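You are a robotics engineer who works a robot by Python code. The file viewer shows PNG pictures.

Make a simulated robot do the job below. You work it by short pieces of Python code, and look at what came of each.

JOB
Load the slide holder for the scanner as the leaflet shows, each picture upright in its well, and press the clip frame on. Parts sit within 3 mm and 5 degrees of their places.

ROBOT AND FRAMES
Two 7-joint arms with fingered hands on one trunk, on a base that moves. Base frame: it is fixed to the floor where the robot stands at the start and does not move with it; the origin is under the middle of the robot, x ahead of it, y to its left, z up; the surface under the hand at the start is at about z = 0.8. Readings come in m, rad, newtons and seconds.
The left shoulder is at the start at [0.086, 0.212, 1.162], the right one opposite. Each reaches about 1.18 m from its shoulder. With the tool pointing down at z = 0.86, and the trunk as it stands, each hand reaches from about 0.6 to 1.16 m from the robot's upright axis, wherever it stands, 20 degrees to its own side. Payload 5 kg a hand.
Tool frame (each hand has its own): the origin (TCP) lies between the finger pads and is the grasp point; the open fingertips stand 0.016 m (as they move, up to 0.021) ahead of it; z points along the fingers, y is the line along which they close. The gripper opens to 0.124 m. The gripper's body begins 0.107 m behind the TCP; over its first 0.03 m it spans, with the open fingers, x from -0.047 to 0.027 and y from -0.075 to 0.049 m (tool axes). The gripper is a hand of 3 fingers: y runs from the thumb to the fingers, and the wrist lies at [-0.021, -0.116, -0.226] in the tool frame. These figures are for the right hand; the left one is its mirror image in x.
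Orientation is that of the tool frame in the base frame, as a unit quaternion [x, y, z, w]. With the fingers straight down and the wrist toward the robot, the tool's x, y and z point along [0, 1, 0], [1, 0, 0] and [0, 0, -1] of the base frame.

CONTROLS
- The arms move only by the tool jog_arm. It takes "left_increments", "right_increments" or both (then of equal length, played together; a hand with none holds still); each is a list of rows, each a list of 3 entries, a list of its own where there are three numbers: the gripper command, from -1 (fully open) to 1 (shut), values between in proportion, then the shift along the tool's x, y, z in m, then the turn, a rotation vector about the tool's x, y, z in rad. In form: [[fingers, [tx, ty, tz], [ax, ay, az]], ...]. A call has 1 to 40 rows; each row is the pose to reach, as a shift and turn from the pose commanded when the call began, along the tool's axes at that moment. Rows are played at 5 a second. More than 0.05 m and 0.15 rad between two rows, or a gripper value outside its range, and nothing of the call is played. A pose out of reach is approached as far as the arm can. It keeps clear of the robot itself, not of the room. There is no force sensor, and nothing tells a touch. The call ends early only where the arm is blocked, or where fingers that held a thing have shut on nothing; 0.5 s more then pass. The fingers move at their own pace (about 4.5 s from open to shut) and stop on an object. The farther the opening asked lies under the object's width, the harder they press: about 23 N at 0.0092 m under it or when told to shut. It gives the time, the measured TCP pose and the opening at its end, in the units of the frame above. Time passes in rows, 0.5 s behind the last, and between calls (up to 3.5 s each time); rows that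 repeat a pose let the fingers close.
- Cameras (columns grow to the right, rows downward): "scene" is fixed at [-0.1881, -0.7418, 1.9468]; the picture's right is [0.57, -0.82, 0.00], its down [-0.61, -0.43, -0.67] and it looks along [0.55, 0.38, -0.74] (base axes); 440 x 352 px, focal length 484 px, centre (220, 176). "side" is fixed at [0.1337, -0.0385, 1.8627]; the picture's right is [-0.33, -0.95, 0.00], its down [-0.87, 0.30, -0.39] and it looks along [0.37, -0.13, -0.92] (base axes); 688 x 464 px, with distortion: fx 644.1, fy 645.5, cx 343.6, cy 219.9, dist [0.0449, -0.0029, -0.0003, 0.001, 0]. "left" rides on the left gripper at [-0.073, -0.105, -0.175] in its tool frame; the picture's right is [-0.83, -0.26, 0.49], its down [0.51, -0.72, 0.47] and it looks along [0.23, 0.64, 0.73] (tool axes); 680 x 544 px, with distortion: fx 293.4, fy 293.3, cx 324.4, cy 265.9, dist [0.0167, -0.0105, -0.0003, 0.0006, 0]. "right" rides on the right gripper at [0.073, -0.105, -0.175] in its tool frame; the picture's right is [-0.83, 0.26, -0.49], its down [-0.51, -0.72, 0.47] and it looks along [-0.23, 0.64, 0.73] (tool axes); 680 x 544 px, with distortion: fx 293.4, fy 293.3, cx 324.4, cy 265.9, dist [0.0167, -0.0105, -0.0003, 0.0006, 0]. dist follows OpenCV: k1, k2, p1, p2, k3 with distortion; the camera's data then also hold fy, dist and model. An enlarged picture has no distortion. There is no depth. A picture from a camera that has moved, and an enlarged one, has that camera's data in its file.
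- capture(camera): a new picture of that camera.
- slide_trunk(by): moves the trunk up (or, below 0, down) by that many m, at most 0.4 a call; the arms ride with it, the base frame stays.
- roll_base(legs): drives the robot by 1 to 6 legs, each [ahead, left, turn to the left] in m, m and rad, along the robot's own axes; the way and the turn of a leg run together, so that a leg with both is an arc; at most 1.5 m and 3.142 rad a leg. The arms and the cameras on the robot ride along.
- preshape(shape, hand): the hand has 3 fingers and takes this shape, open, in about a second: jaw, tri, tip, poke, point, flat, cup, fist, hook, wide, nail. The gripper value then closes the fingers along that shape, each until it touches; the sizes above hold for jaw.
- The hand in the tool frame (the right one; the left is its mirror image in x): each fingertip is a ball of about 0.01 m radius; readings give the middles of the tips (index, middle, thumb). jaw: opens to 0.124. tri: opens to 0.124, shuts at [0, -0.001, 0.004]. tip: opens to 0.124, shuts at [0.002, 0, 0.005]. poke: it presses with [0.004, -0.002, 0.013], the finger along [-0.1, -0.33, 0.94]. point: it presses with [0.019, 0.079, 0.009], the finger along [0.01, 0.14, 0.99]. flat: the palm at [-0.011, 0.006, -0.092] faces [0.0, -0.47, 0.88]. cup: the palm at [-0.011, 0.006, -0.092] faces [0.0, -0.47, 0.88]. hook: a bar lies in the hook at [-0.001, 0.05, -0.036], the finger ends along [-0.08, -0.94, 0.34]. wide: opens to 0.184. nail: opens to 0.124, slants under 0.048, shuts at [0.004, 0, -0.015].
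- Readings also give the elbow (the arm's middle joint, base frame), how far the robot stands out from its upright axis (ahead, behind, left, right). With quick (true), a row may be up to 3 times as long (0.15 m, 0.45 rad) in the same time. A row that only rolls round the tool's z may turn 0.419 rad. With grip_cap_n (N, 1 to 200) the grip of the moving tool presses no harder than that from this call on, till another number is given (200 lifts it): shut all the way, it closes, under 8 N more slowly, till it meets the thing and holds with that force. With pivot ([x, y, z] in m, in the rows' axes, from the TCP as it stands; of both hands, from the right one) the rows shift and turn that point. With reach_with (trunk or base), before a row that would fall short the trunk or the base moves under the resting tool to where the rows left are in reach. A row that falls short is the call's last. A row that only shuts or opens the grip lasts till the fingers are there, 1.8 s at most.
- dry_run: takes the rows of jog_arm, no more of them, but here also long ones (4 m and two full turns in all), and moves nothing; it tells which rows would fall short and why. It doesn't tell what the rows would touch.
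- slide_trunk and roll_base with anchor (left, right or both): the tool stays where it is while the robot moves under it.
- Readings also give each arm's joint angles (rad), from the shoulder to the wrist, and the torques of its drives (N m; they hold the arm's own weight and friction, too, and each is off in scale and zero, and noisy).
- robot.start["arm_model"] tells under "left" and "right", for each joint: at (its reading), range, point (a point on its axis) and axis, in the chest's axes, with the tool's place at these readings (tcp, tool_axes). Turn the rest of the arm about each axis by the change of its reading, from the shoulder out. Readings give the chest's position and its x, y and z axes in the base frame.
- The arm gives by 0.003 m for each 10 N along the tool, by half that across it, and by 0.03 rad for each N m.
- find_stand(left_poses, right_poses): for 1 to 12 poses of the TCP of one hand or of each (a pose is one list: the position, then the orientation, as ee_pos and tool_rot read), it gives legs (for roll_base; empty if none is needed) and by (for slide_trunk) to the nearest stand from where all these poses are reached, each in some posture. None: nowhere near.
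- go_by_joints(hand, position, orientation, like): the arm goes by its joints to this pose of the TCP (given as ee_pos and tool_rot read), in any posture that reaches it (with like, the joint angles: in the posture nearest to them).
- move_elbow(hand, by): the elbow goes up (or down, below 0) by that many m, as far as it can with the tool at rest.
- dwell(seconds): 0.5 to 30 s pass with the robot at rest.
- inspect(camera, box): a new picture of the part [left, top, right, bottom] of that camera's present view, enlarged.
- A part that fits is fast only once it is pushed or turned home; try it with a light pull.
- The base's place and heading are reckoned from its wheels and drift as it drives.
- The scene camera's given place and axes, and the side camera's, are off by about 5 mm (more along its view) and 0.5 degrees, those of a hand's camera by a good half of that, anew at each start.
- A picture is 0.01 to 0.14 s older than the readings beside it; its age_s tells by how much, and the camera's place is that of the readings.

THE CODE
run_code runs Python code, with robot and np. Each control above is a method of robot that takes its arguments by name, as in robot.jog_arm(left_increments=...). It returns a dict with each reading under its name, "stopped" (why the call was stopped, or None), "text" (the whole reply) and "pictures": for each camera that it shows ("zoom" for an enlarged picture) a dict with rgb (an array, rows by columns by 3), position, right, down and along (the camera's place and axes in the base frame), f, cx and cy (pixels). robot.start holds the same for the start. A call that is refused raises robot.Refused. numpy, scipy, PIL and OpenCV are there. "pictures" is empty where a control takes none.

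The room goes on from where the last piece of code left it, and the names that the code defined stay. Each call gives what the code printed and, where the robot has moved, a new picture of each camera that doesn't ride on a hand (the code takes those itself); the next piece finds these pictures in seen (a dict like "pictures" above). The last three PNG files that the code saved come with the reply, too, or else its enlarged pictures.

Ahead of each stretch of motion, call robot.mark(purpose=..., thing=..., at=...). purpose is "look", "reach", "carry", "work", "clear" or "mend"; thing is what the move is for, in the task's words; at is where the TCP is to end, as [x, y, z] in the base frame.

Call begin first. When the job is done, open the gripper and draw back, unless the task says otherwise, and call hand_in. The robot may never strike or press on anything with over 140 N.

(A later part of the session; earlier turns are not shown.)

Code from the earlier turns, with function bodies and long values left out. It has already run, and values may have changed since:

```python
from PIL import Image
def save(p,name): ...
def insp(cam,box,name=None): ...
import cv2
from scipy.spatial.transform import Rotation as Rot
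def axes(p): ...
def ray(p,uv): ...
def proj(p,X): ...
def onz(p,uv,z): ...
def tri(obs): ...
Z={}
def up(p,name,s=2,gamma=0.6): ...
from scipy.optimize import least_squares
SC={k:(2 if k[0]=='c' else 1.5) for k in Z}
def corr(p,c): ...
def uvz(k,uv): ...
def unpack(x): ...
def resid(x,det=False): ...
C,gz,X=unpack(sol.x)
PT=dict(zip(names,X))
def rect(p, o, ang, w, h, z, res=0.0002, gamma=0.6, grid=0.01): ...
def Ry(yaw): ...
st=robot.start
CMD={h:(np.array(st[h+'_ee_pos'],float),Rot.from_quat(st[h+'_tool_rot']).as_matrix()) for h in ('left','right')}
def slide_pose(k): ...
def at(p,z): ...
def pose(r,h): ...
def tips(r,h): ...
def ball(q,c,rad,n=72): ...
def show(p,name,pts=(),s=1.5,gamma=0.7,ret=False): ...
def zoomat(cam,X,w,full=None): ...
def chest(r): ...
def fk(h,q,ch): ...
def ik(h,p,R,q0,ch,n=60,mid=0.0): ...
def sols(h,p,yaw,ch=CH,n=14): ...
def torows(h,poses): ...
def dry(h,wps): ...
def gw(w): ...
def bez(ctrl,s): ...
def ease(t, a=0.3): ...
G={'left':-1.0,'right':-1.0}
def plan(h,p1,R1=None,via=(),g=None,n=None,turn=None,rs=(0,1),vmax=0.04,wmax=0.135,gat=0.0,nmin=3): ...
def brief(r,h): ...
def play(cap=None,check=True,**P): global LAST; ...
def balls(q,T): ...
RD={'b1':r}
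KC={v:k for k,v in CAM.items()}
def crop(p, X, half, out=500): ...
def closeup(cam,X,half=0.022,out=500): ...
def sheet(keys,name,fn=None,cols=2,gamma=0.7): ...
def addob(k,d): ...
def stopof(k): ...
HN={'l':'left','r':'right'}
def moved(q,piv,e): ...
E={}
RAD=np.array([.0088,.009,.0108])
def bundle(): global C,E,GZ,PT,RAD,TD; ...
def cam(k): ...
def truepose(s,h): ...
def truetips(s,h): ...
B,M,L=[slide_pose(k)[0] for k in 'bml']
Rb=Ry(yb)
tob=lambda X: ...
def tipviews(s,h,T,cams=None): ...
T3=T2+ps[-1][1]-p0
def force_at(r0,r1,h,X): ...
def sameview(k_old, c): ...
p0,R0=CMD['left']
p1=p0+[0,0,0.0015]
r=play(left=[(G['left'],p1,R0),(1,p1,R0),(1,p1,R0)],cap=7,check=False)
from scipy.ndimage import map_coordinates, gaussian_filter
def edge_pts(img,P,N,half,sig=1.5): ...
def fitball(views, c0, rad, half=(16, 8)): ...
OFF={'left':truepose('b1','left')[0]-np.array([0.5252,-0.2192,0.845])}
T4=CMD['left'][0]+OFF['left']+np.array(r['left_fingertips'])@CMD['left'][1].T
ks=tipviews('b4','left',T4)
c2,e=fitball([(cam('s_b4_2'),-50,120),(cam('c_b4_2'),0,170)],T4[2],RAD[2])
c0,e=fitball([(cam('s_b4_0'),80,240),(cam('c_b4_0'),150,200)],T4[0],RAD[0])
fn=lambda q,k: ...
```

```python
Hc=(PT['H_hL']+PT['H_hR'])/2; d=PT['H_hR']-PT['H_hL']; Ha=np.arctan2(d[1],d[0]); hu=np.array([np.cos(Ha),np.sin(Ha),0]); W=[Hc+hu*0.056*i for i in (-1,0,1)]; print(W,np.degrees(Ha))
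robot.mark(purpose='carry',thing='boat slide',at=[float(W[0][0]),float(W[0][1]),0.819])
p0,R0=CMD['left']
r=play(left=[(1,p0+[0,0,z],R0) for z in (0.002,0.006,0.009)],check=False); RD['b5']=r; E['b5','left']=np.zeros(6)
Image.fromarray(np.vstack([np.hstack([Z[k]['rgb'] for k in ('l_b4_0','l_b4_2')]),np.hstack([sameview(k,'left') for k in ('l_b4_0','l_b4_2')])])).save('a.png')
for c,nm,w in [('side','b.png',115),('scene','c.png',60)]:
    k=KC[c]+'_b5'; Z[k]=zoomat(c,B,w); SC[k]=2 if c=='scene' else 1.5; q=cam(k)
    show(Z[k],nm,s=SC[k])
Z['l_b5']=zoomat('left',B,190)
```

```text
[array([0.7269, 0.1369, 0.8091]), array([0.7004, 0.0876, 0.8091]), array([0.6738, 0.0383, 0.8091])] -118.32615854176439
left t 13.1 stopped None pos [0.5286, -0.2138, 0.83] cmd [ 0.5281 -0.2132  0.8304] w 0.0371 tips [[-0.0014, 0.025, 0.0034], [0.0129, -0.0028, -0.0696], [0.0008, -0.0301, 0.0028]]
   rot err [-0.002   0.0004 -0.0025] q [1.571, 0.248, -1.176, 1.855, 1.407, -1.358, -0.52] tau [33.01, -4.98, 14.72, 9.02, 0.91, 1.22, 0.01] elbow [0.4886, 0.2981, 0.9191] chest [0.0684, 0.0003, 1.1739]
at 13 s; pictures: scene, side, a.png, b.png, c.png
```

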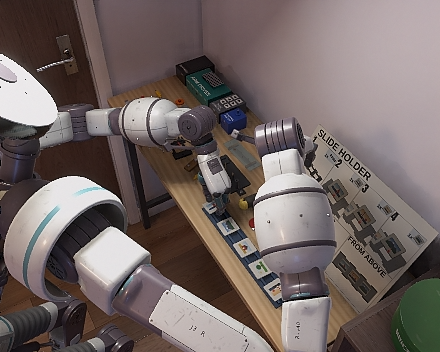

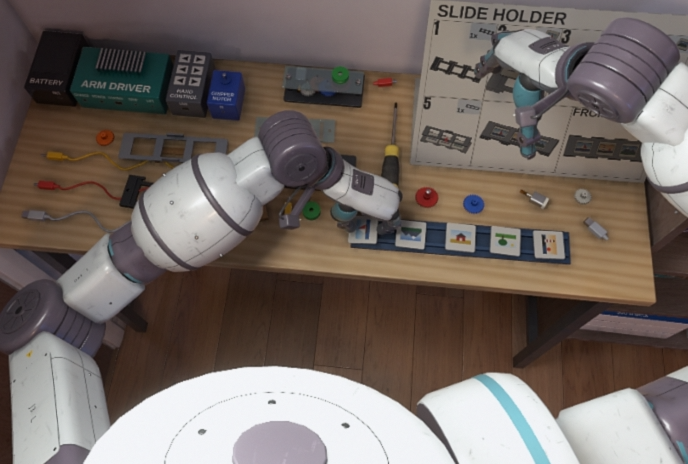

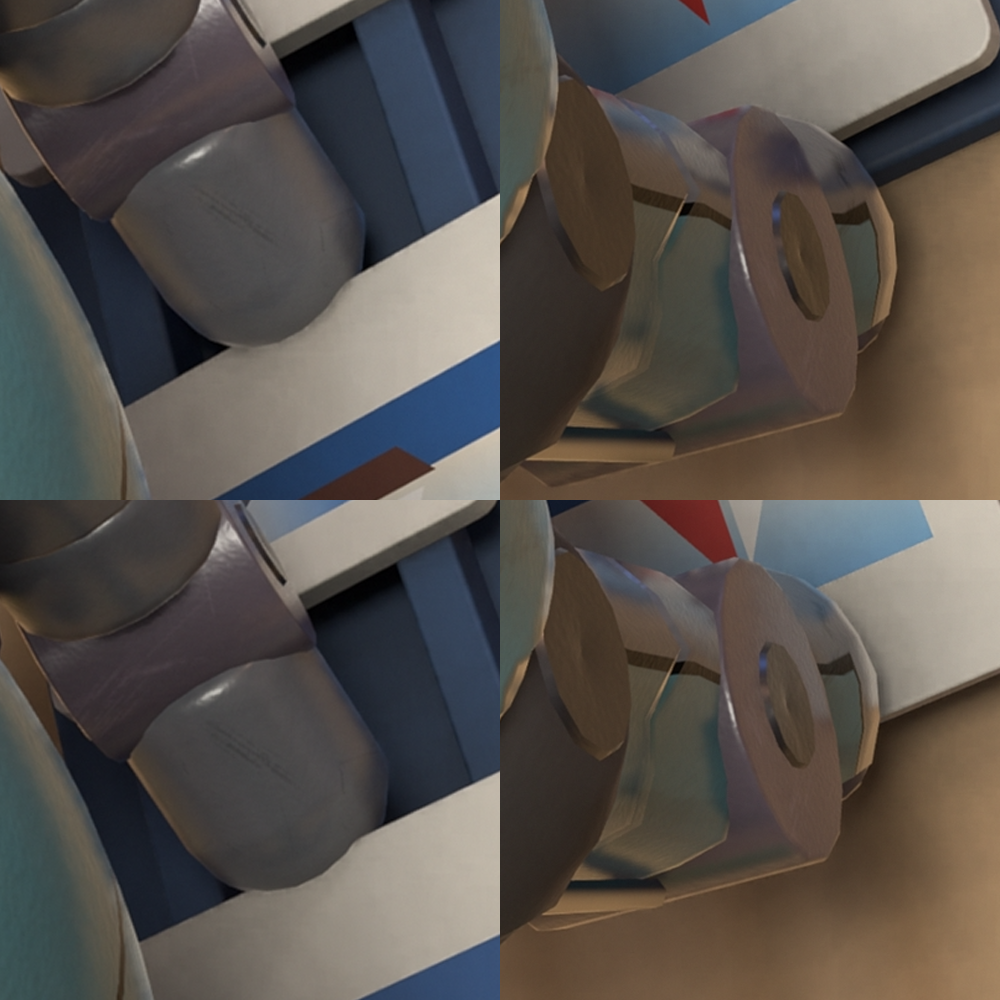

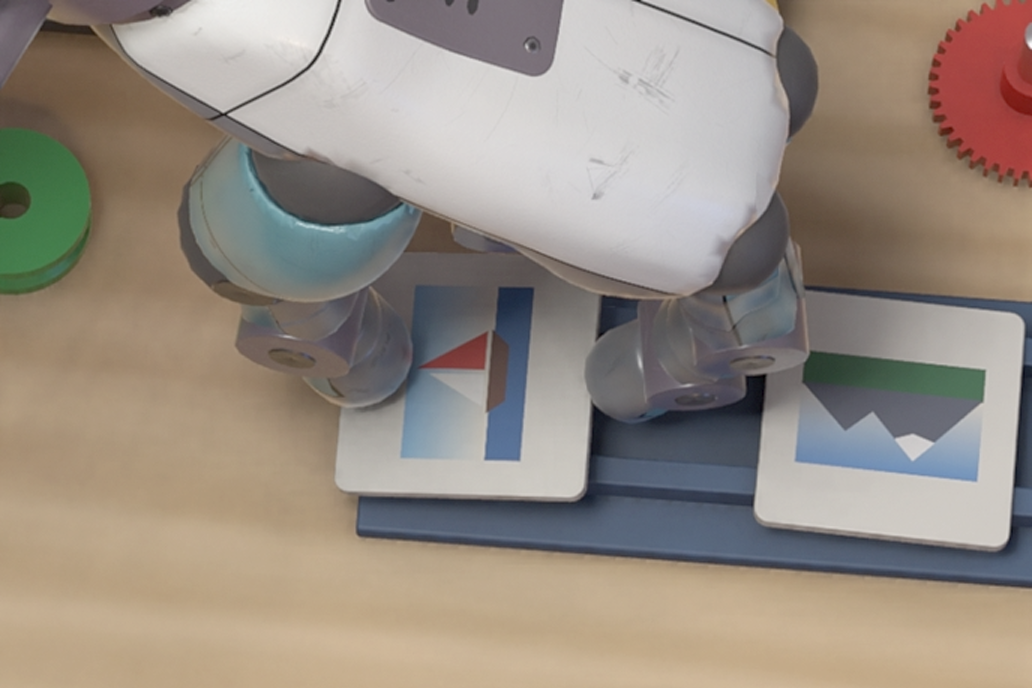

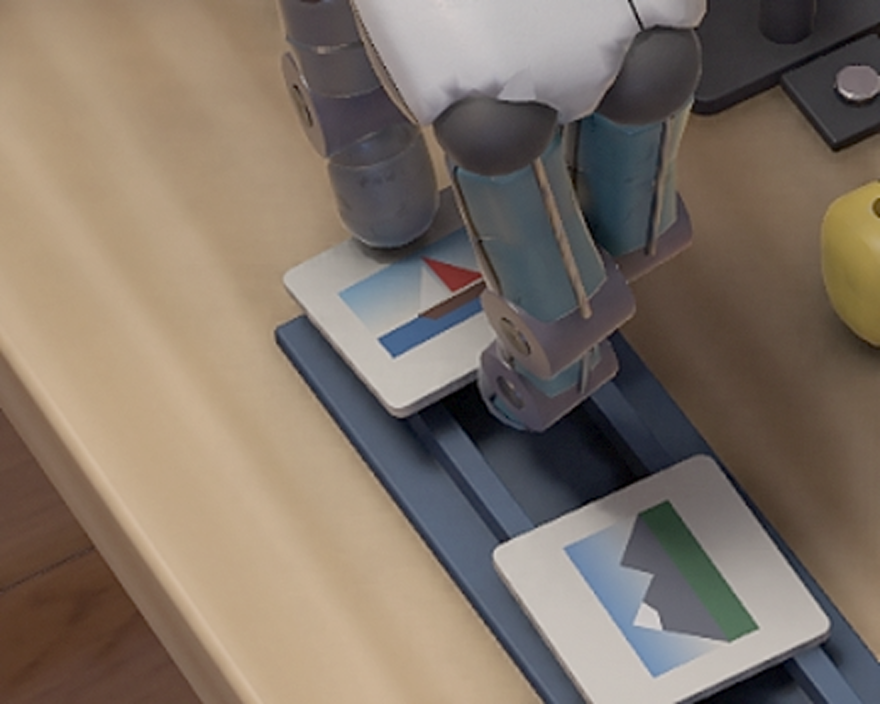

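```python
SM=dict(tl=(-.01793,.01187),tr=(.01793,.01187),br=(.01793,-.01187),bl=(-.01793,-.01187))
def fitrigid(obs,model,c0,yaw0):
    # obs: list of (camera, name, uv). Object frame: x right, y up in its picture, z up; yaw0 = direction of its y axis in deg
    R0=Rot.from_euler('z',yaw0-90,degrees=True).as_matrix()
    def f(x):
        R=Rot.from_rotvec(x[3:]).as_matrix()@R0
        return np.concatenate([proj(q,x[:3]+R@np.r_[model[n],0][:3])[0]-uv for q,n,uv in obs])
    s=least_squares(f,np.r_[c0,0,0,0],x_scale=0.001)
    R=Rot.from_rotvec(s.x[3:]).as_matrix()@R0
    print('c',s.x[:3],'yaw %.2f'%np.degrees(np.arctan2(R[1,1],R[0,1])),'x-axis rise %.2f y-axis rise %.2f deg'%tuple(np.degrees(np.arcsin(R[2,:2]))),'max res %.2f'%np.abs(s.fun).max())
    return s.x[:3],R
def O(k,**d): return [(cam(k),n,uvz(k,uv)) for n,uv in d.items()]
c,R=fitrigid(O('s_b5',tr=(415,286),br=(534,288),bl=(520,461),tl=(401,458))+O('c_b5',tl=(338,294),bl=(391,358)),SM,B,68)
print('centre',tob(c),'thumb edge top',tob(c+R@[0,.025,0]),'index edge top',tob(c+R@[0,-.025,0]))
T5=CMD['left'][0]+OFF['left']+np.array(r['left_fingertips'])@CMD['left'][1].T
ks=tipviews('b5','left',T5)
c2,e=fitball([(cam('s_b5_2'),-50,120),(cam('c_b5_2'),0,170)],T5[2],RAD[2]); print(tob(c2),e)
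c0,e=fitball([(cam('s_b5_0'),80,240),(cam('c_b5_0'),150,200)],T5[0],RAD[0]); print(tob(c0),e)
fn=lambda q,k:[ball(cam(k),c0,RAD[0],36),ball(cam(k),c2,RAD[2],36)]
sheet(ks[:4],'a.png',fn,gamma=0.6); show(Z['l_b5'],'b.png'); print(r['text'])
```

```text
c [ 0.53   -0.2047  0.8199] yaw 65.04 x-axis rise 4.47 y-axis rise -11.28 deg max res 0.65
centre [ -0.9028 -16.4667  -5.4533] thumb edge top [  0.4307 -40.9476  -0.5636] index edge top [ -2.2363   8.0141 -10.343 ]
[  0.1957 -38.5503 -11.8277] 0.10339050163927187
[ -1.7063  15.7884 -10.591 ] 0.08509835502780363
time_s: 13.1
left_ee_pos: [0.5286, -0.2138, 0.83]
left_tool_rot: [0.982, -0.19, 0.0, 0.001]
left_width: 0.0371
left_shape: tip
left_fingertips: [[-0.0014, 0.025, 0.0034], [0.0129, -0.0028, -0.0696], [0.0008, -0.0301, 0.0028]]
left_joint angles: [1.571, 0.248, -1.176, 1.855, 1.407, -1.358, -0.52]
left_joint torques: [33.01, -4.98, 14.72, 9.02, 0.91, 1.22, 0.01]
left_elbow: [0.4886, 0.2981, 0.9191]
right_ee_pos: [0.547, -0.4231, 1.067]
right_tool_rot: [0.707, 0.707, 0.001, 0.0]
right_width: 0.1235
right_shape: jaw
right_fingertips: [[0.0084, 0.0713, 0.0036], [-0.0163, 0.0725, 0.0049], [-0.0004, -0.0719, 0.0023]]
right_joint angles: [0.445, 1.428, 0.553, 2.313, 1.347, -1.482, 0.663]
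right_joint torques: [13.1, 32.68, 14.33, -1.21, -0.54, 1.2, 0.3]
right_elbow: [0.1103, -0.6874, 1.1097]
left joints allow a turn about the tool's z of: [2.793, -2.967]
trunk travel left (down, up): [-0.355, 0.208]
robot x, y, heading: [-0.0005, -0.002, -0.005]
stands out: [0.668, 0.283, 0.374, 0.775]
chest position: [0.0684, 0.0003, 1.1739]
chest axes: [[0.8452, 0.0, -0.5345], [0.0, 1.0, 0.0], [0.5345, 0.0, 0.8452]]
at 13 s; pictures: a.png, b.png
```

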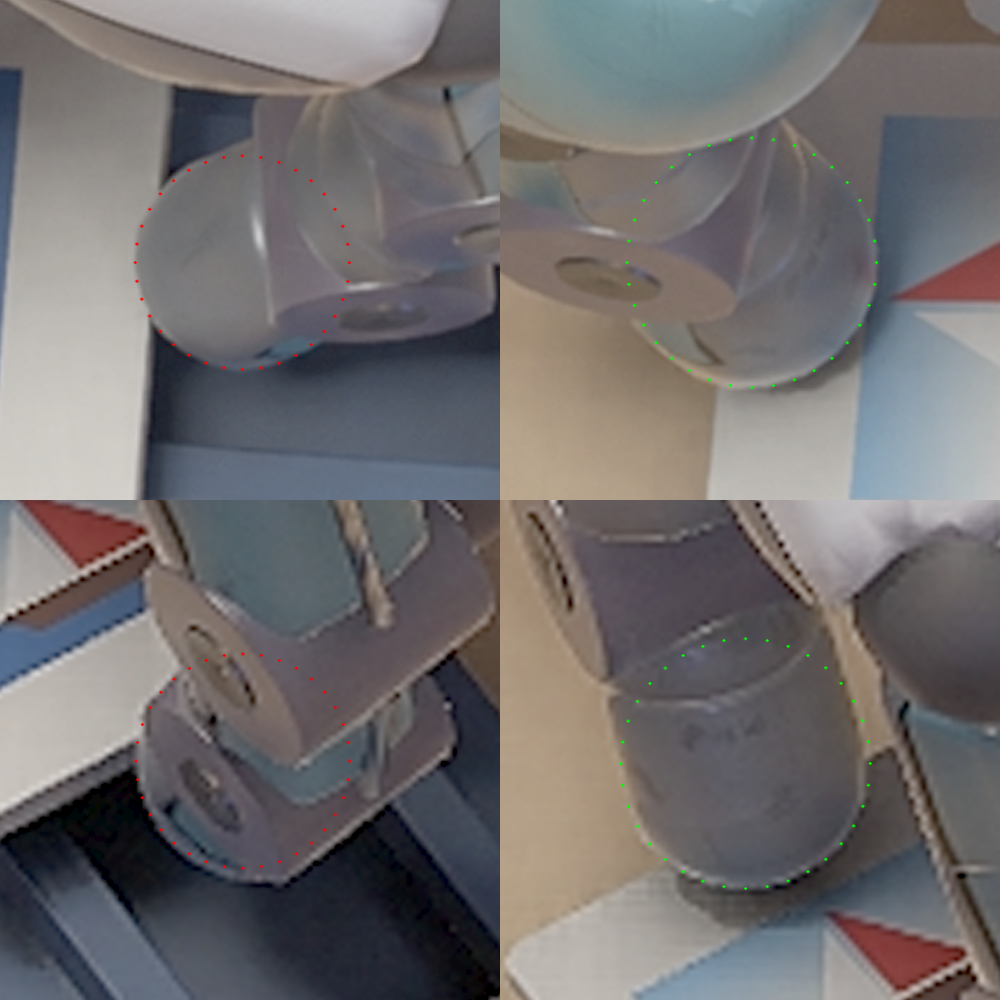

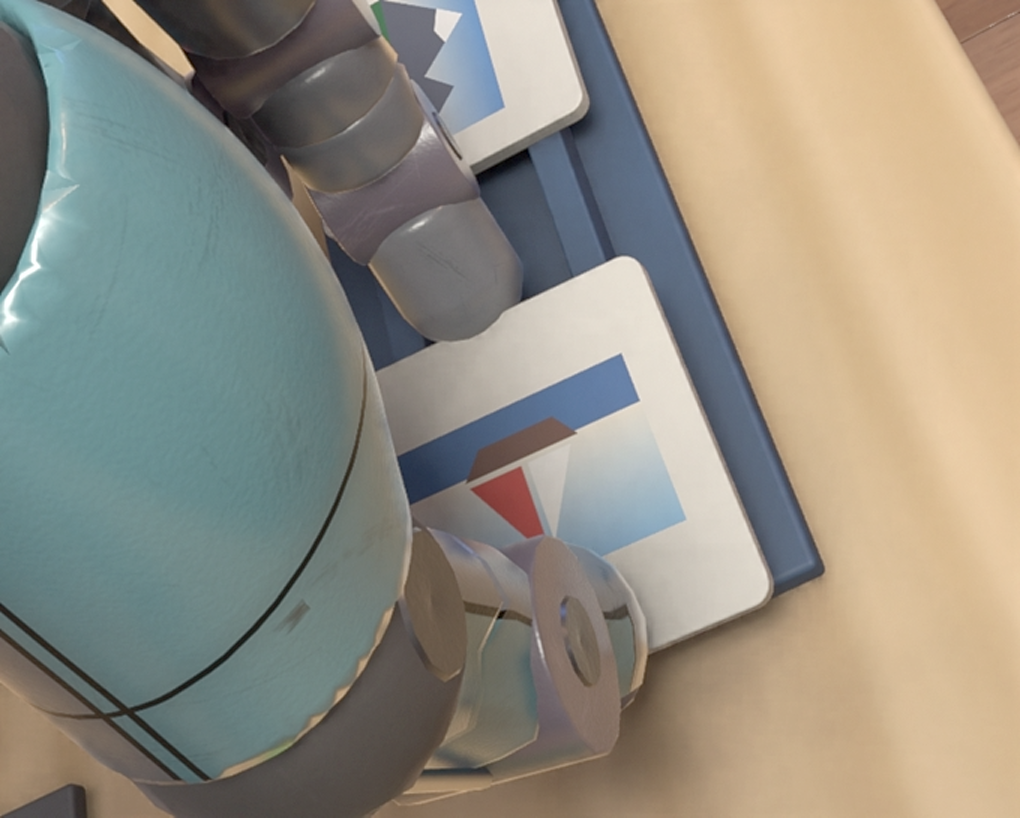

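```python
p0,R0=CMD['left']
pv=c+R@[0,.025,0]-OFF['left']
ax=np.cross(R[:,2],[0,0,1]); ang=np.arcsin(np.linalg.norm(ax)); ax/=np.linalg.norm(ax)
sh=Rb@np.array([0,0.004,0.0003])
def lay(s):
    Rr=Rot.from_rotvec(ax*ang*0.88*s).as_matrix(); return pv+Rr@(p0-pv)+sh*s,Rr@R0
ps=[(1,)+lay(s) for s in (0.15,0.5,0.85,1.0)]
p1,R1=lay(1); go=gw(0.040)
ps+=[(go,p1+Rb@[0,-0.0006,-0.0003],R1),(go,p1+Rb@[0,-0.0018,-0.001],R1),(go,p1+Rb@[0,-0.0024,-0.0015],R1)]
for s in (0.8,0.45,0.12,0):
    pp,RR=lay(s); ps.append((go,pp+sh*(1-s)+Rb@[0,-0.0024-(0.002 if s==0 else 0),-0.0015-0.001*(1-s)],RR))
robot.mark(purpose='mend',thing='boat slide',at=ps[-1][1].tolist())
r=play(left=ps,check=False); RD['b6']=r; E['b6','left']=np.zeros(6)
def views(s,h,X,pts=None):
    for c_,nm,w in [(h,'a.png',190),('side','b.png',115),('scene','c.png',60)]:
        k=KC[c_]+'_'+s; Z[k]=zoomat(c_,X,w); SC[k]=2 if c_=='scene' else 1.5
        show(Z[k],nm,pts(cam(k)) if pts else (),s=SC[k])
views('b6','left',B-Rb[:,1]*0.01)
```

```text
left t 16.3 stopped None pos [0.5282, -0.2124, 0.8329] cmd [ 0.5282 -0.2128  0.8326] w 0.0405 tips [[-0.0018, 0.0297, 0.0052], [0.0117, -0.0046, -0.0572], [0.0006, -0.0316, 0.0039]]
   rot err [-0.0023 -0.0016  0.0015] q [1.576, 0.251, -1.18, 1.855, 1.412, -1.351, -0.52] tau [33.01, -5.2, 14.44, 8.38, 0.89, 1.13, 0.04] elbow [0.4882, 0.2992, 0.9232] chest [0.0684, 0.0006, 1.1744]
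at 16 s; pictures: scene, side, a.png, b.png, c.png
```

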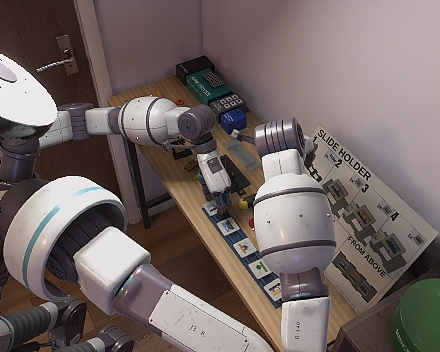

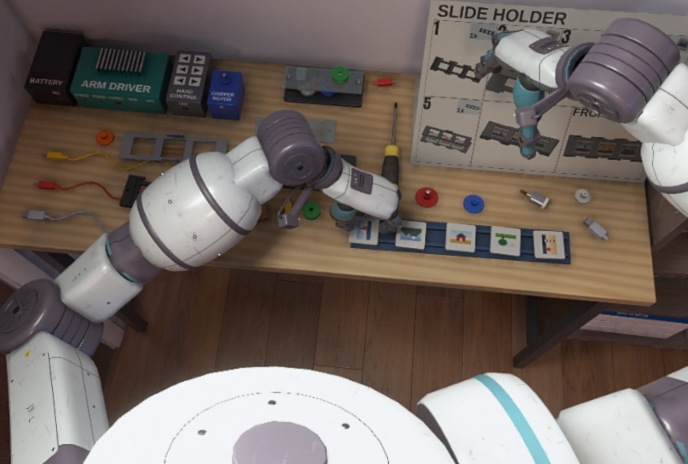

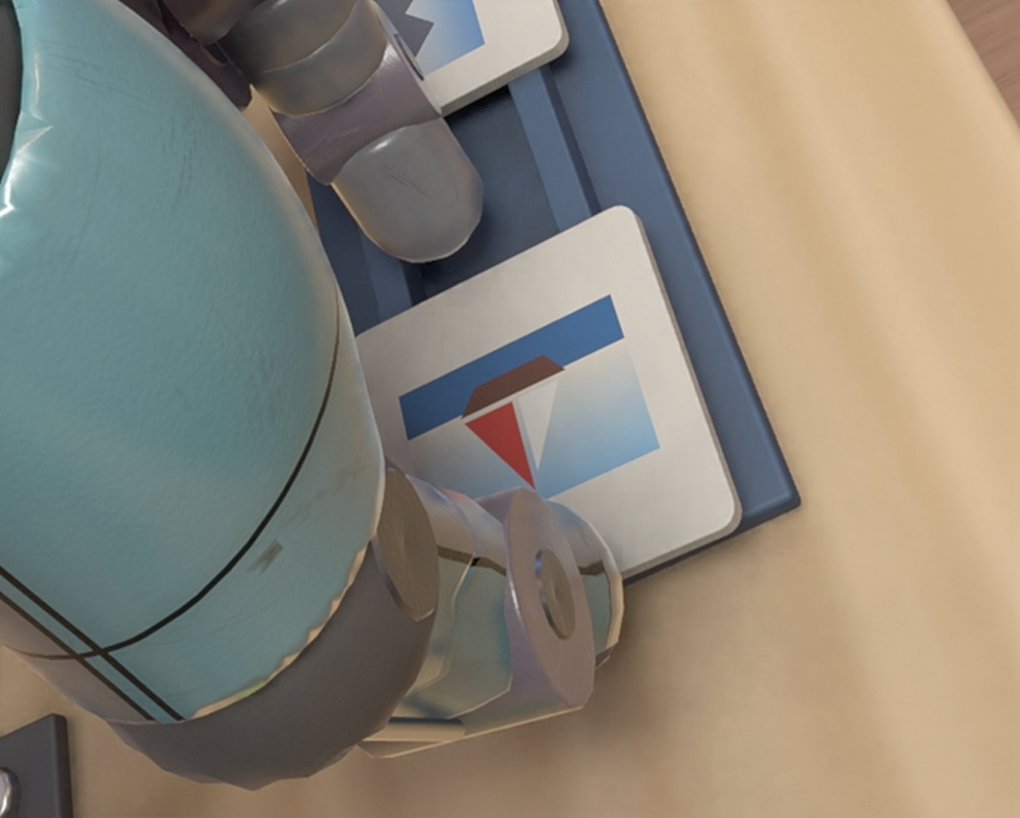

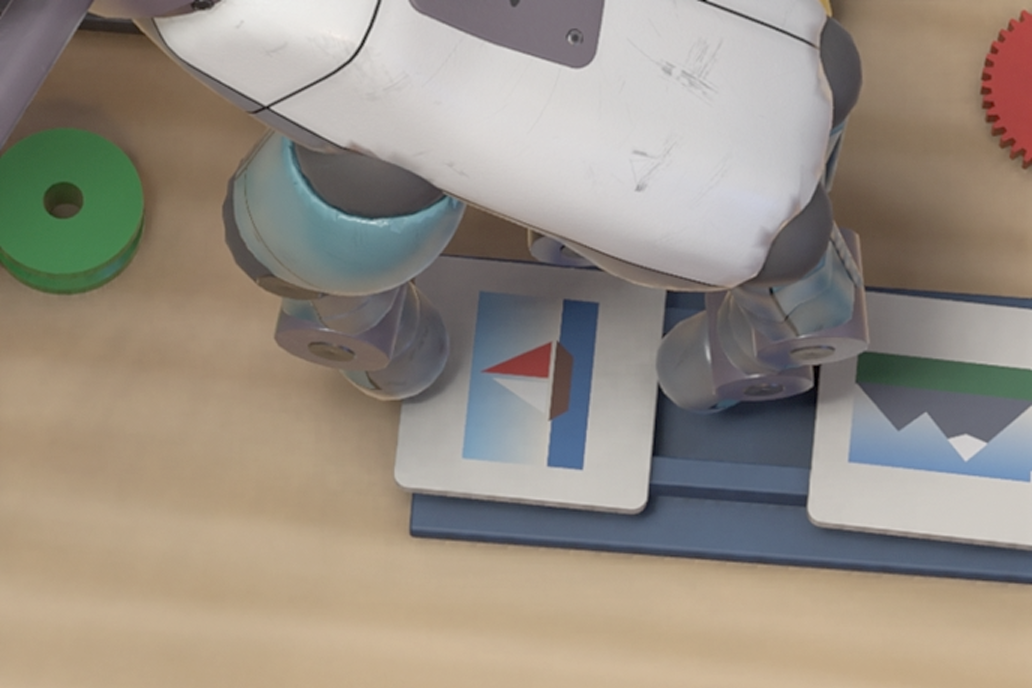

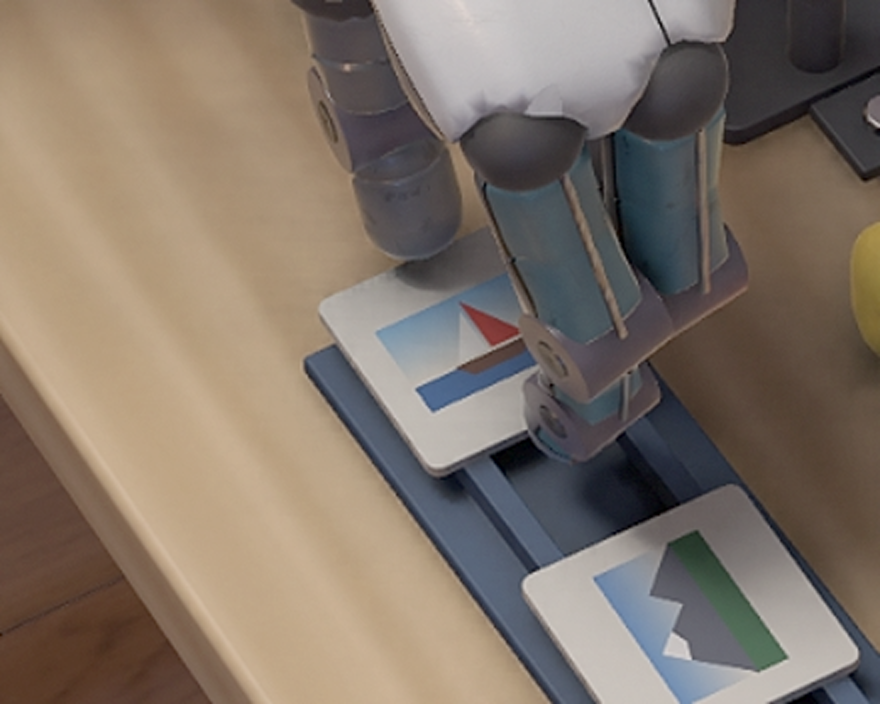

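```python
c,R=fitrigid(O('s_b6',tr=(480,291),br=(599,302),bl=(583,470),tl=(463,458))+O('c_b6',tl=(377,332),bl=(432,412)),SM,B,68)
print('centre',tob(c))
def predtips(h,r): return CMD[h][0]+OFF[h]+np.array(r[h+'_fingertips'])@CMD[h][1].T
T6=predtips('left',r); ks=tipviews('b6','left',T6)
c2,e=fitball([(cam('s_b6_2'),-50,120),(cam('c_b6_2'),0,170)],T6[2],RAD[2]); print(tob(c2),e,tob(T6[2]))
c0,e=fitball([(cam('s_b6_0'),80,240),(cam('c_b6_0'),150,200)],T6[0],RAD[0]); print(tob(c0),e,tob(T6[0]))
fn=lambda q,k:[ball(cam(k),c0,RAD[0],36),ball(cam(k),c2,RAD[2],36)]
sheet(ks[:4],'a.png',fn,gamma=0.6)
```

```text
c [ 0.5301 -0.2072  0.8143] yaw 65.00 x-axis rise -0.02 y-axis rise -0.09 deg max res 0.97
centre [  0.0828 -14.1688   0.1836]
[  1.1154 -42.0292 -12.7342] 0.14535255133967148 [  0.6365 -40.6002 -14.1561]
[  0.0592  19.3182 -11.5837] 0.10852207714013956 [ -1.672   20.7033 -12.8561]
at 16 s; pictures: a.png
```

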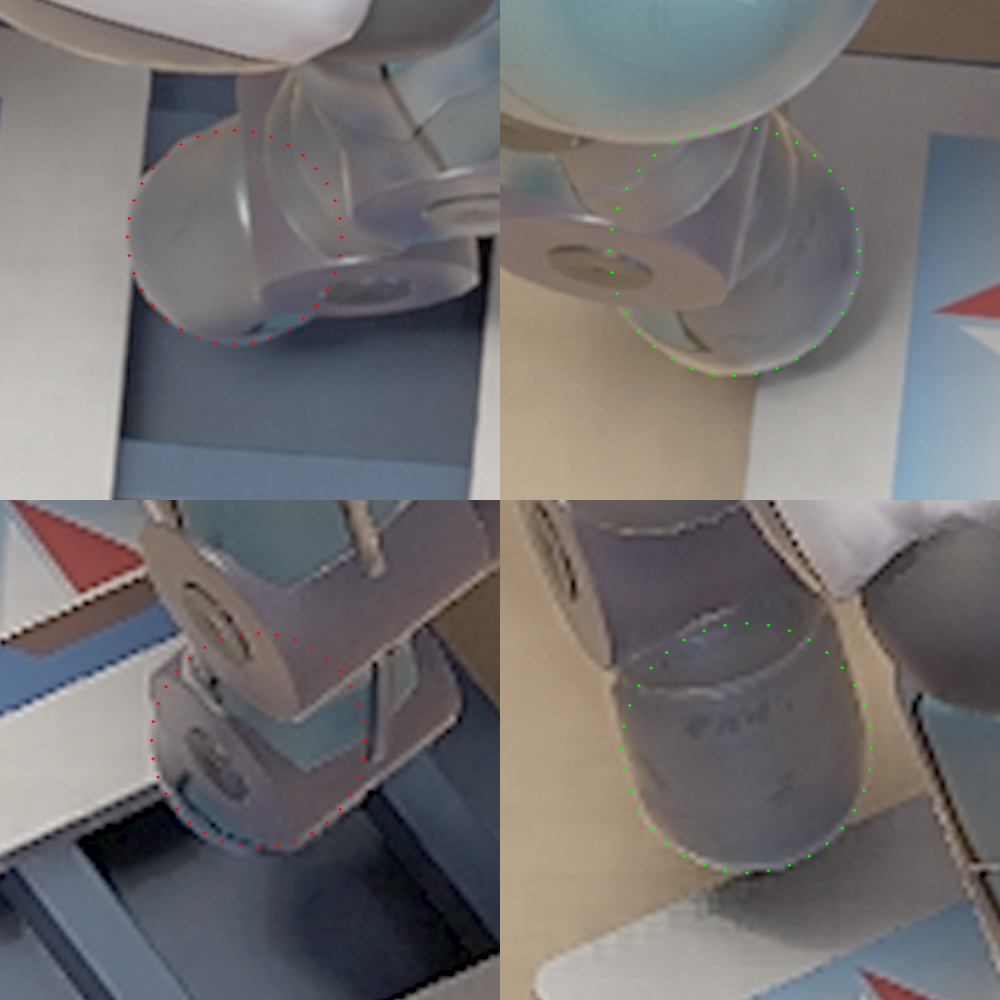

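```python
rr=robot.capture(camera='left'); print(rr.keys()); print(rr['text'])
print(rr['pictures']['left']['position'],Z['l_b6']['position'])
def sub(k,X,half=0.022): return crop(cam(k),X,half)
print(tob(fitball([(sub('s_b6',c2),-50,120),(sub('c_b6',c2),0,170)],c2,RAD[2])[0]))
print(tob(fitball([(sub('s_b6',c0),80,240),(sub('c_b6',c0),150,200)],c0,RAD[0])[0]))
def handfix(s,h,obs,prior=(0.0007,0.002)):
    # obs: (picture key, 3D point, uv)
    piv=pose(RD[s],h)[0]
    def f(e): return np.concatenate([(proj(moved(corr(Z[k],C[k[0]]),piv,e),X)[0]-uvz(k,uv))/0.7 for k,X,uv in obs]+[e[:3]/prior[0],e[3:]/prior[1]])
    s_=least_squares(f,np.zeros(6),x_scale=0.001); E[s,h]=s_.x
    p,Rr=truepose(s,h); print('E',s_.x,'max res %.1f'%np.abs(s_.fun).max(),'true-cmd',p-CMD[h][0],Rot.from_matrix(Rr@CMD[h][1].T).as_rotvec())
sp=lambda n,c,R:c+R@np.r_[SM[n],0]
handfix('b6','left',[('l_b6',sp('bl',c,R),(610,294)),('l_b6',sp('br',c,R),(398,398)),('l_b6',sp('tl',c,R),(659,448)),('l_b6',PT['S_m_tr'],(484,42)),('l_b6',PT['R_NL'],(801,501))])
print(tob(truetips('b6','left')))
```

```text
dict_keys(['stopped', 'text', 'taken', 'pictures'])
taken
[ 0.4994 -0.0878  1.0069] [ 0.4994 -0.0878  1.0069]
[  0.9698 -42.0743 -12.7859]
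[  0.1352  19.2796 -11.4305]
E [ 0.0018 -0.0019 -0.0002 -0.0001 -0.0008 -0.0014] max res 2.7 true-cmd [ 0.0018 -0.0015  0.0001] [-0.0025 -0.0024  0.0001]
[[  0.8782  22.0769 -13.1114]
 [ 14.1287 -12.3318 -75.505 ]
 [  3.1796 -39.2285 -14.3322]]
at 16 s; pictures: none, as the robot has not moved
```

```python
for k,s in [('lH1','st'),('l_b1','b1'),('l_b1_0','b1'),('l_b2_0','b2'),('l_b3','b3'),('l_b3_0','b3'),('l_b4','b4'),('l_b4_0','b4'),('l_b5','b5'),('l_b6','b6'),('l_b6_0','b6')]:
    p,Rr=pose(RD[s],'left'); print(k,Rr.T@(Z[k]['position']-p),Rot.from_matrix(Rr.T@axes(Z[k])).as_rotvec())
p,Rr=pose(st,'right'); k='rR1'; print(k,Rr.T@(Z[k]['position']-p),Rot.from_matrix(Rr.T@axes(Z[k])).as_rotvec())
```

```text
lH1 [-0.0728 -0.1037 -0.1764] [-0.5555 -0.8525 -2.5165]
l_b1 [-0.0713 -0.1031 -0.1758] [-0.5562 -0.8525 -2.5157]
l_b1_0 [-0.0713 -0.1031 -0.1758] [-0.5562 -0.8525 -2.5157]
l_b2_0 [-0.0731 -0.1052 -0.1745] [-0.559  -0.8506 -2.5134]
l_b3 [-0.0733 -0.1047 -0.1761] [-0.5557 -0.8528 -2.5165]
l_b3_0 [-0.0733 -0.1047 -0.1761] [-0.5557 -0.8528 -2.5165]
l_b4 [-0.0719 -0.1054 -0.1759] [-0.5526 -0.8517 -2.5151]
l_b4_0 [-0.0719 -0.1054 -0.1759] [-0.5526 -0.8517 -2.5151]
l_b5 [-0.0742 -0.105  -0.1765] [-0.5539 -0.8493 -2.5172]
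l_b6 [-0.0724 -0.1049 -0.1743] [-0.5537 -0.8534 -2.5172]
l_b6_0 [-0.0724 -0.1049 -0.1743] [-0.5537 -0.8534 -2.5172]
rR1 [ 0.073  -0.1041 -0.1763] [-0.555   0.851   2.5154]
at 16 s; pictures: none, as the robot has not moved
```

```python
MT={'l':(np.array([-0.073,-0.105,-0.175]),Rot.from_rotvec([-0.5552,-0.8518,-2.516]).as_matrix()),'r':(np.array([0.073,-0.105,-0.175]),Rot.from_rotvec([-0.5552,0.8518,2.516]).as_matrix())}
def mount(k):
    if k[0] in 'lr':
        p,Rr=pose(RD[stopof(k)],HN[k[0]]); Z[k]['position']=p+Rr@MT[k[0]][0]; Z[k]['right'],Z[k]['down'],Z[k]['along']=(Rr@MT[k[0]][1]).T
def cam(k):
    mount(k); q=corr(Z[k],C[k[0]])
    if k[0] in 'lr':
        s=(stopof(k),HN[k[0]])
        if s in E: q=moved(q,pose(RD[s[0]],s[1])[0],E[s])
    return q
for k in Z: mount(k)
bundle()
handfix('b6','left',[('l_b6',sp('bl',c,R),(610,294)),('l_b6',sp('br',c,R),(398,398)),('l_b6',sp('tl',c,R),(659,448)),('l_b6',PT['S_m_tr'],(484,42)),('l_b6',PT['R_NL'],(801,501))])
print(tob(truetips('b6','left'))); print(tob(truetips('b1','left')), tob(slide_pose('b')[0]))
sheet(ks[4:],'a.png',fn,gamma=0.6)
```

```text
C {'s': array([-0.0017, -0.0051,  0.0038,  0.0009, -0.0037,  0.0008]), 'c': array([ 0.0009,  0.0016,  0.0016,  0.0001, -0.0066,  0.0053]), 'l': array([-0.0004,  0.0014,  0.0015,  0.0011,  0.0017,  0.0003]), 'r': array([ 0.0012,  0.0005,  0.0013, -0.0011, -0.    ,  0.0014])} 
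E {('b1', 'left'): array([ 0.0001, -0.0007,  0.0003, -0.0001,  0.0007, -0.0024]), ('st', 'left'): array([-0.    ,  0.0003,  0.0001,  0.0004, -0.0008,  0.0017]), ('st', 'right'): array([-0.0001,  0.0003, -0.0005,  0.0002,  0.0004,  0.    ])} 
F {('b1', 'left', 0): array([-0.0002, -0.0002,  0.0003]), ('b1', 'left', 2): array([ 0.0003, -0.0001, -0.0002]), ('st', 'left', 0): array([0.0001, 0.0001, 0.0002]), ('st', 'left', 2): array([-0.0001, -0.    , -0.0001]), ('st', 'right', 0): array([ 0.0001, -0.    , -0.0001]), ('st', 'right', 1): array([-0.0001,  0.0001, -0.    ])} 
rad [0.0094 0.0097 0.011 ] 
 {'H': 0.8086, 'F': 0.8105, 'W': 0.8082, 'S': 0.8141, 'R': 0.8023, 'A': 0.8097, 'P': 0.8395} 
out [(('R_NL', 'l_b1'), array([-2.5572, -0.4267])), (('H_FR', 'sH'), array([-2.7331,  0.1214]))]
E [ 0.0012  0.0004 -0.0016  0.0015 -0.0015 -0.0019] max res 2.3 true-cmd [ 0.0011  0.0008 -0.0013] [-0.0009 -0.0031 -0.0004]
[[ -0.5729  20.2221 -11.6198]
 [ 12.6898 -14.0708 -74.0746]
 [  1.7587 -41.0799 -12.9482]]
[[ -0.7955  36.1508 -24.9861]
 [ 13.4734  -6.0186 -86.0938]
 [ -0.3827 -41.8877 -26.0159]] [-0.146  -0.2717  0.3338]
at 16 s; pictures: a.png
```

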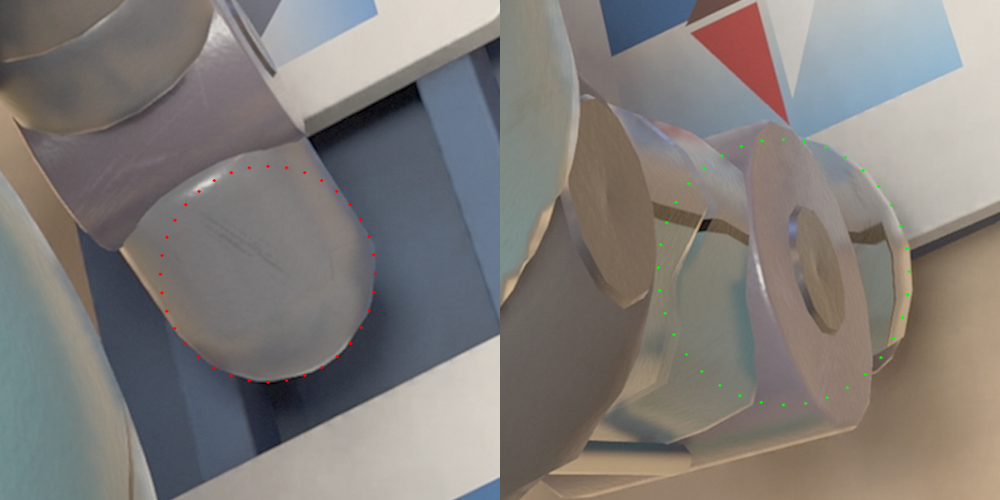

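```python
def Rz(deg): return Rot.from_euler('z',deg,degrees=True).as_matrix()
c,R=fitrigid(O('s_b6',tr=(480,291),br=(599,302),bl=(583,470),tl=(463,458))+O('c_b6',tl=(377,332),bl=(432,412)),SM,B,68)
p0,R0=CMD['left']
p1=p0+Rb@np.array([-0.5,-0.8,1.6])/1000; R1=Rz(-2.0)@R0@Rot.from_rotvec([0.008,0,0]).as_matrix()
r=play(left=plan('left',p1,R1,g=gw(0.036),n=3),check=False); RD['b7']=r
OFF['left']=np.array([0.0005,0.0009,-0.0009])
T7=predtips('left',r); ks=tipviews('b7','left',T7)
c2,e=fitball([(cam('s_b7_2'),-50,120),(cam('c_b7_2'),0,170)],T7[2],RAD[2]); print('thumb',(c2-c)@R*1000,e,(c2-T7[2])*1000)
c0,e=fitball([(cam('s_b7_0'),80,240),(cam('c_b7_0'),150,200)],T7[0],RAD[0]); print('index',(c0-c)@R*1000,e,(c0-T7[0])*1000)
sheet(ks[:4],'a.png',fn,gamma=0.6)
```

```text
c [ 0.5301 -0.2069  0.8139] yaw 64.99 x-axis rise 0.06 y-axis rise -0.05 deg max res 1.00
left t 17.4 stopped None pos [0.5287, -0.2106, 0.8318] cmd [ 0.5281 -0.2119  0.831 ] w 0.0353 tips [[-0.0015, 0.0272, 0.0051], [0.0125, -0.0043, -0.0562], [0.0, -0.0285, 0.0044]]
   rot err [0.0009 0.0035 0.0038] q [1.581, 0.246, -1.183, 1.843, 1.431, -1.365, -0.55] tau [33.52, -4.48, 14.54, 8.55, 0.8, 1.09, 0.07] elbow [0.4943, 0.2963, 0.9256] chest [0.0683, 0.0005, 1.1744]
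thumb [-0.6933 24.699  11.8652] 0.10908283586831634 [-0.1995  0.6226 -0.1526]
index [ -0.2251 -32.3699   9.2301] 0.08420133524771838 [-0.0885 -0.9287 -1.5947]
at 17 s; pictures: scene, side, a.png
```

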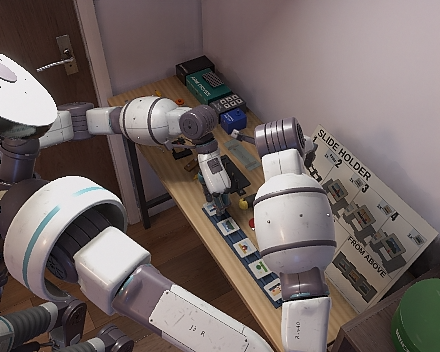

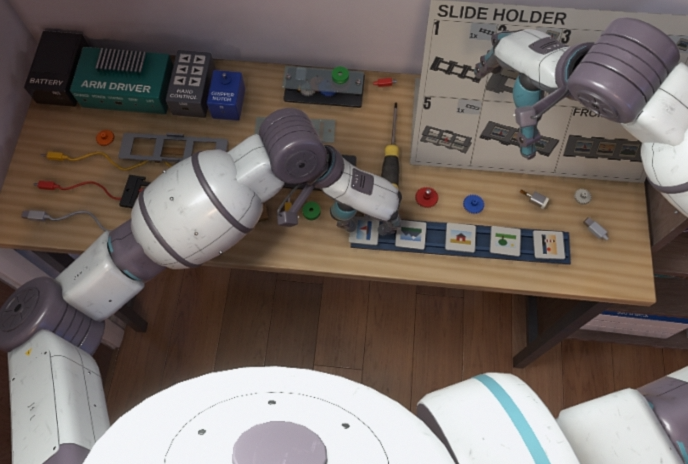

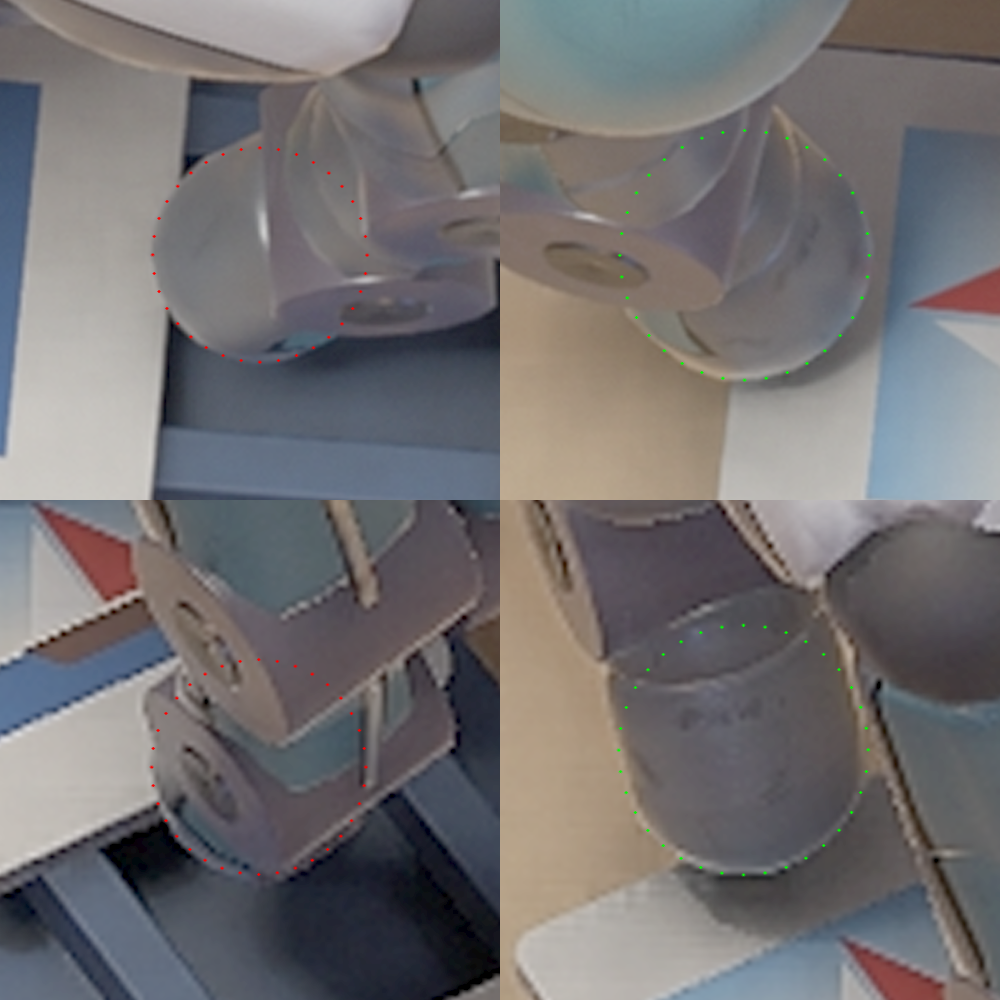

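```python
p0,R0=CMD['left']; p1=p0+[0,0,-0.0006]
r=play(left=[(1,p1,R0),(1,p1,R0),(1,p1,R0),(1,p1,R0)],cap=4,check=False); RD['b8']=r
views('b8','left',c)
```

```text
left t 20.1 stopped None pos [0.5287, -0.2108, 0.8313] cmd [ 0.5281 -0.2119  0.8304] w 0.0078 tips [[-0.0028, 0.0151, 0.004], [0.0122, -0.0038, -0.0662], [-0.0006, -0.0057, 0.002]]
   rot err [-0.001   0.0039  0.0038] q [1.58, 0.246, -1.183, 1.843, 1.429, -1.365, -0.55] tau [33.25, -4.4, 14.4, 8.99, 0.8, 1.18, 0.02] elbow [0.4958, 0.2958, 0.9253] chest [0.0683, 0.0003, 1.1744]
at 20 s; pictures: scene, side, a.png, b.png, c.png
```

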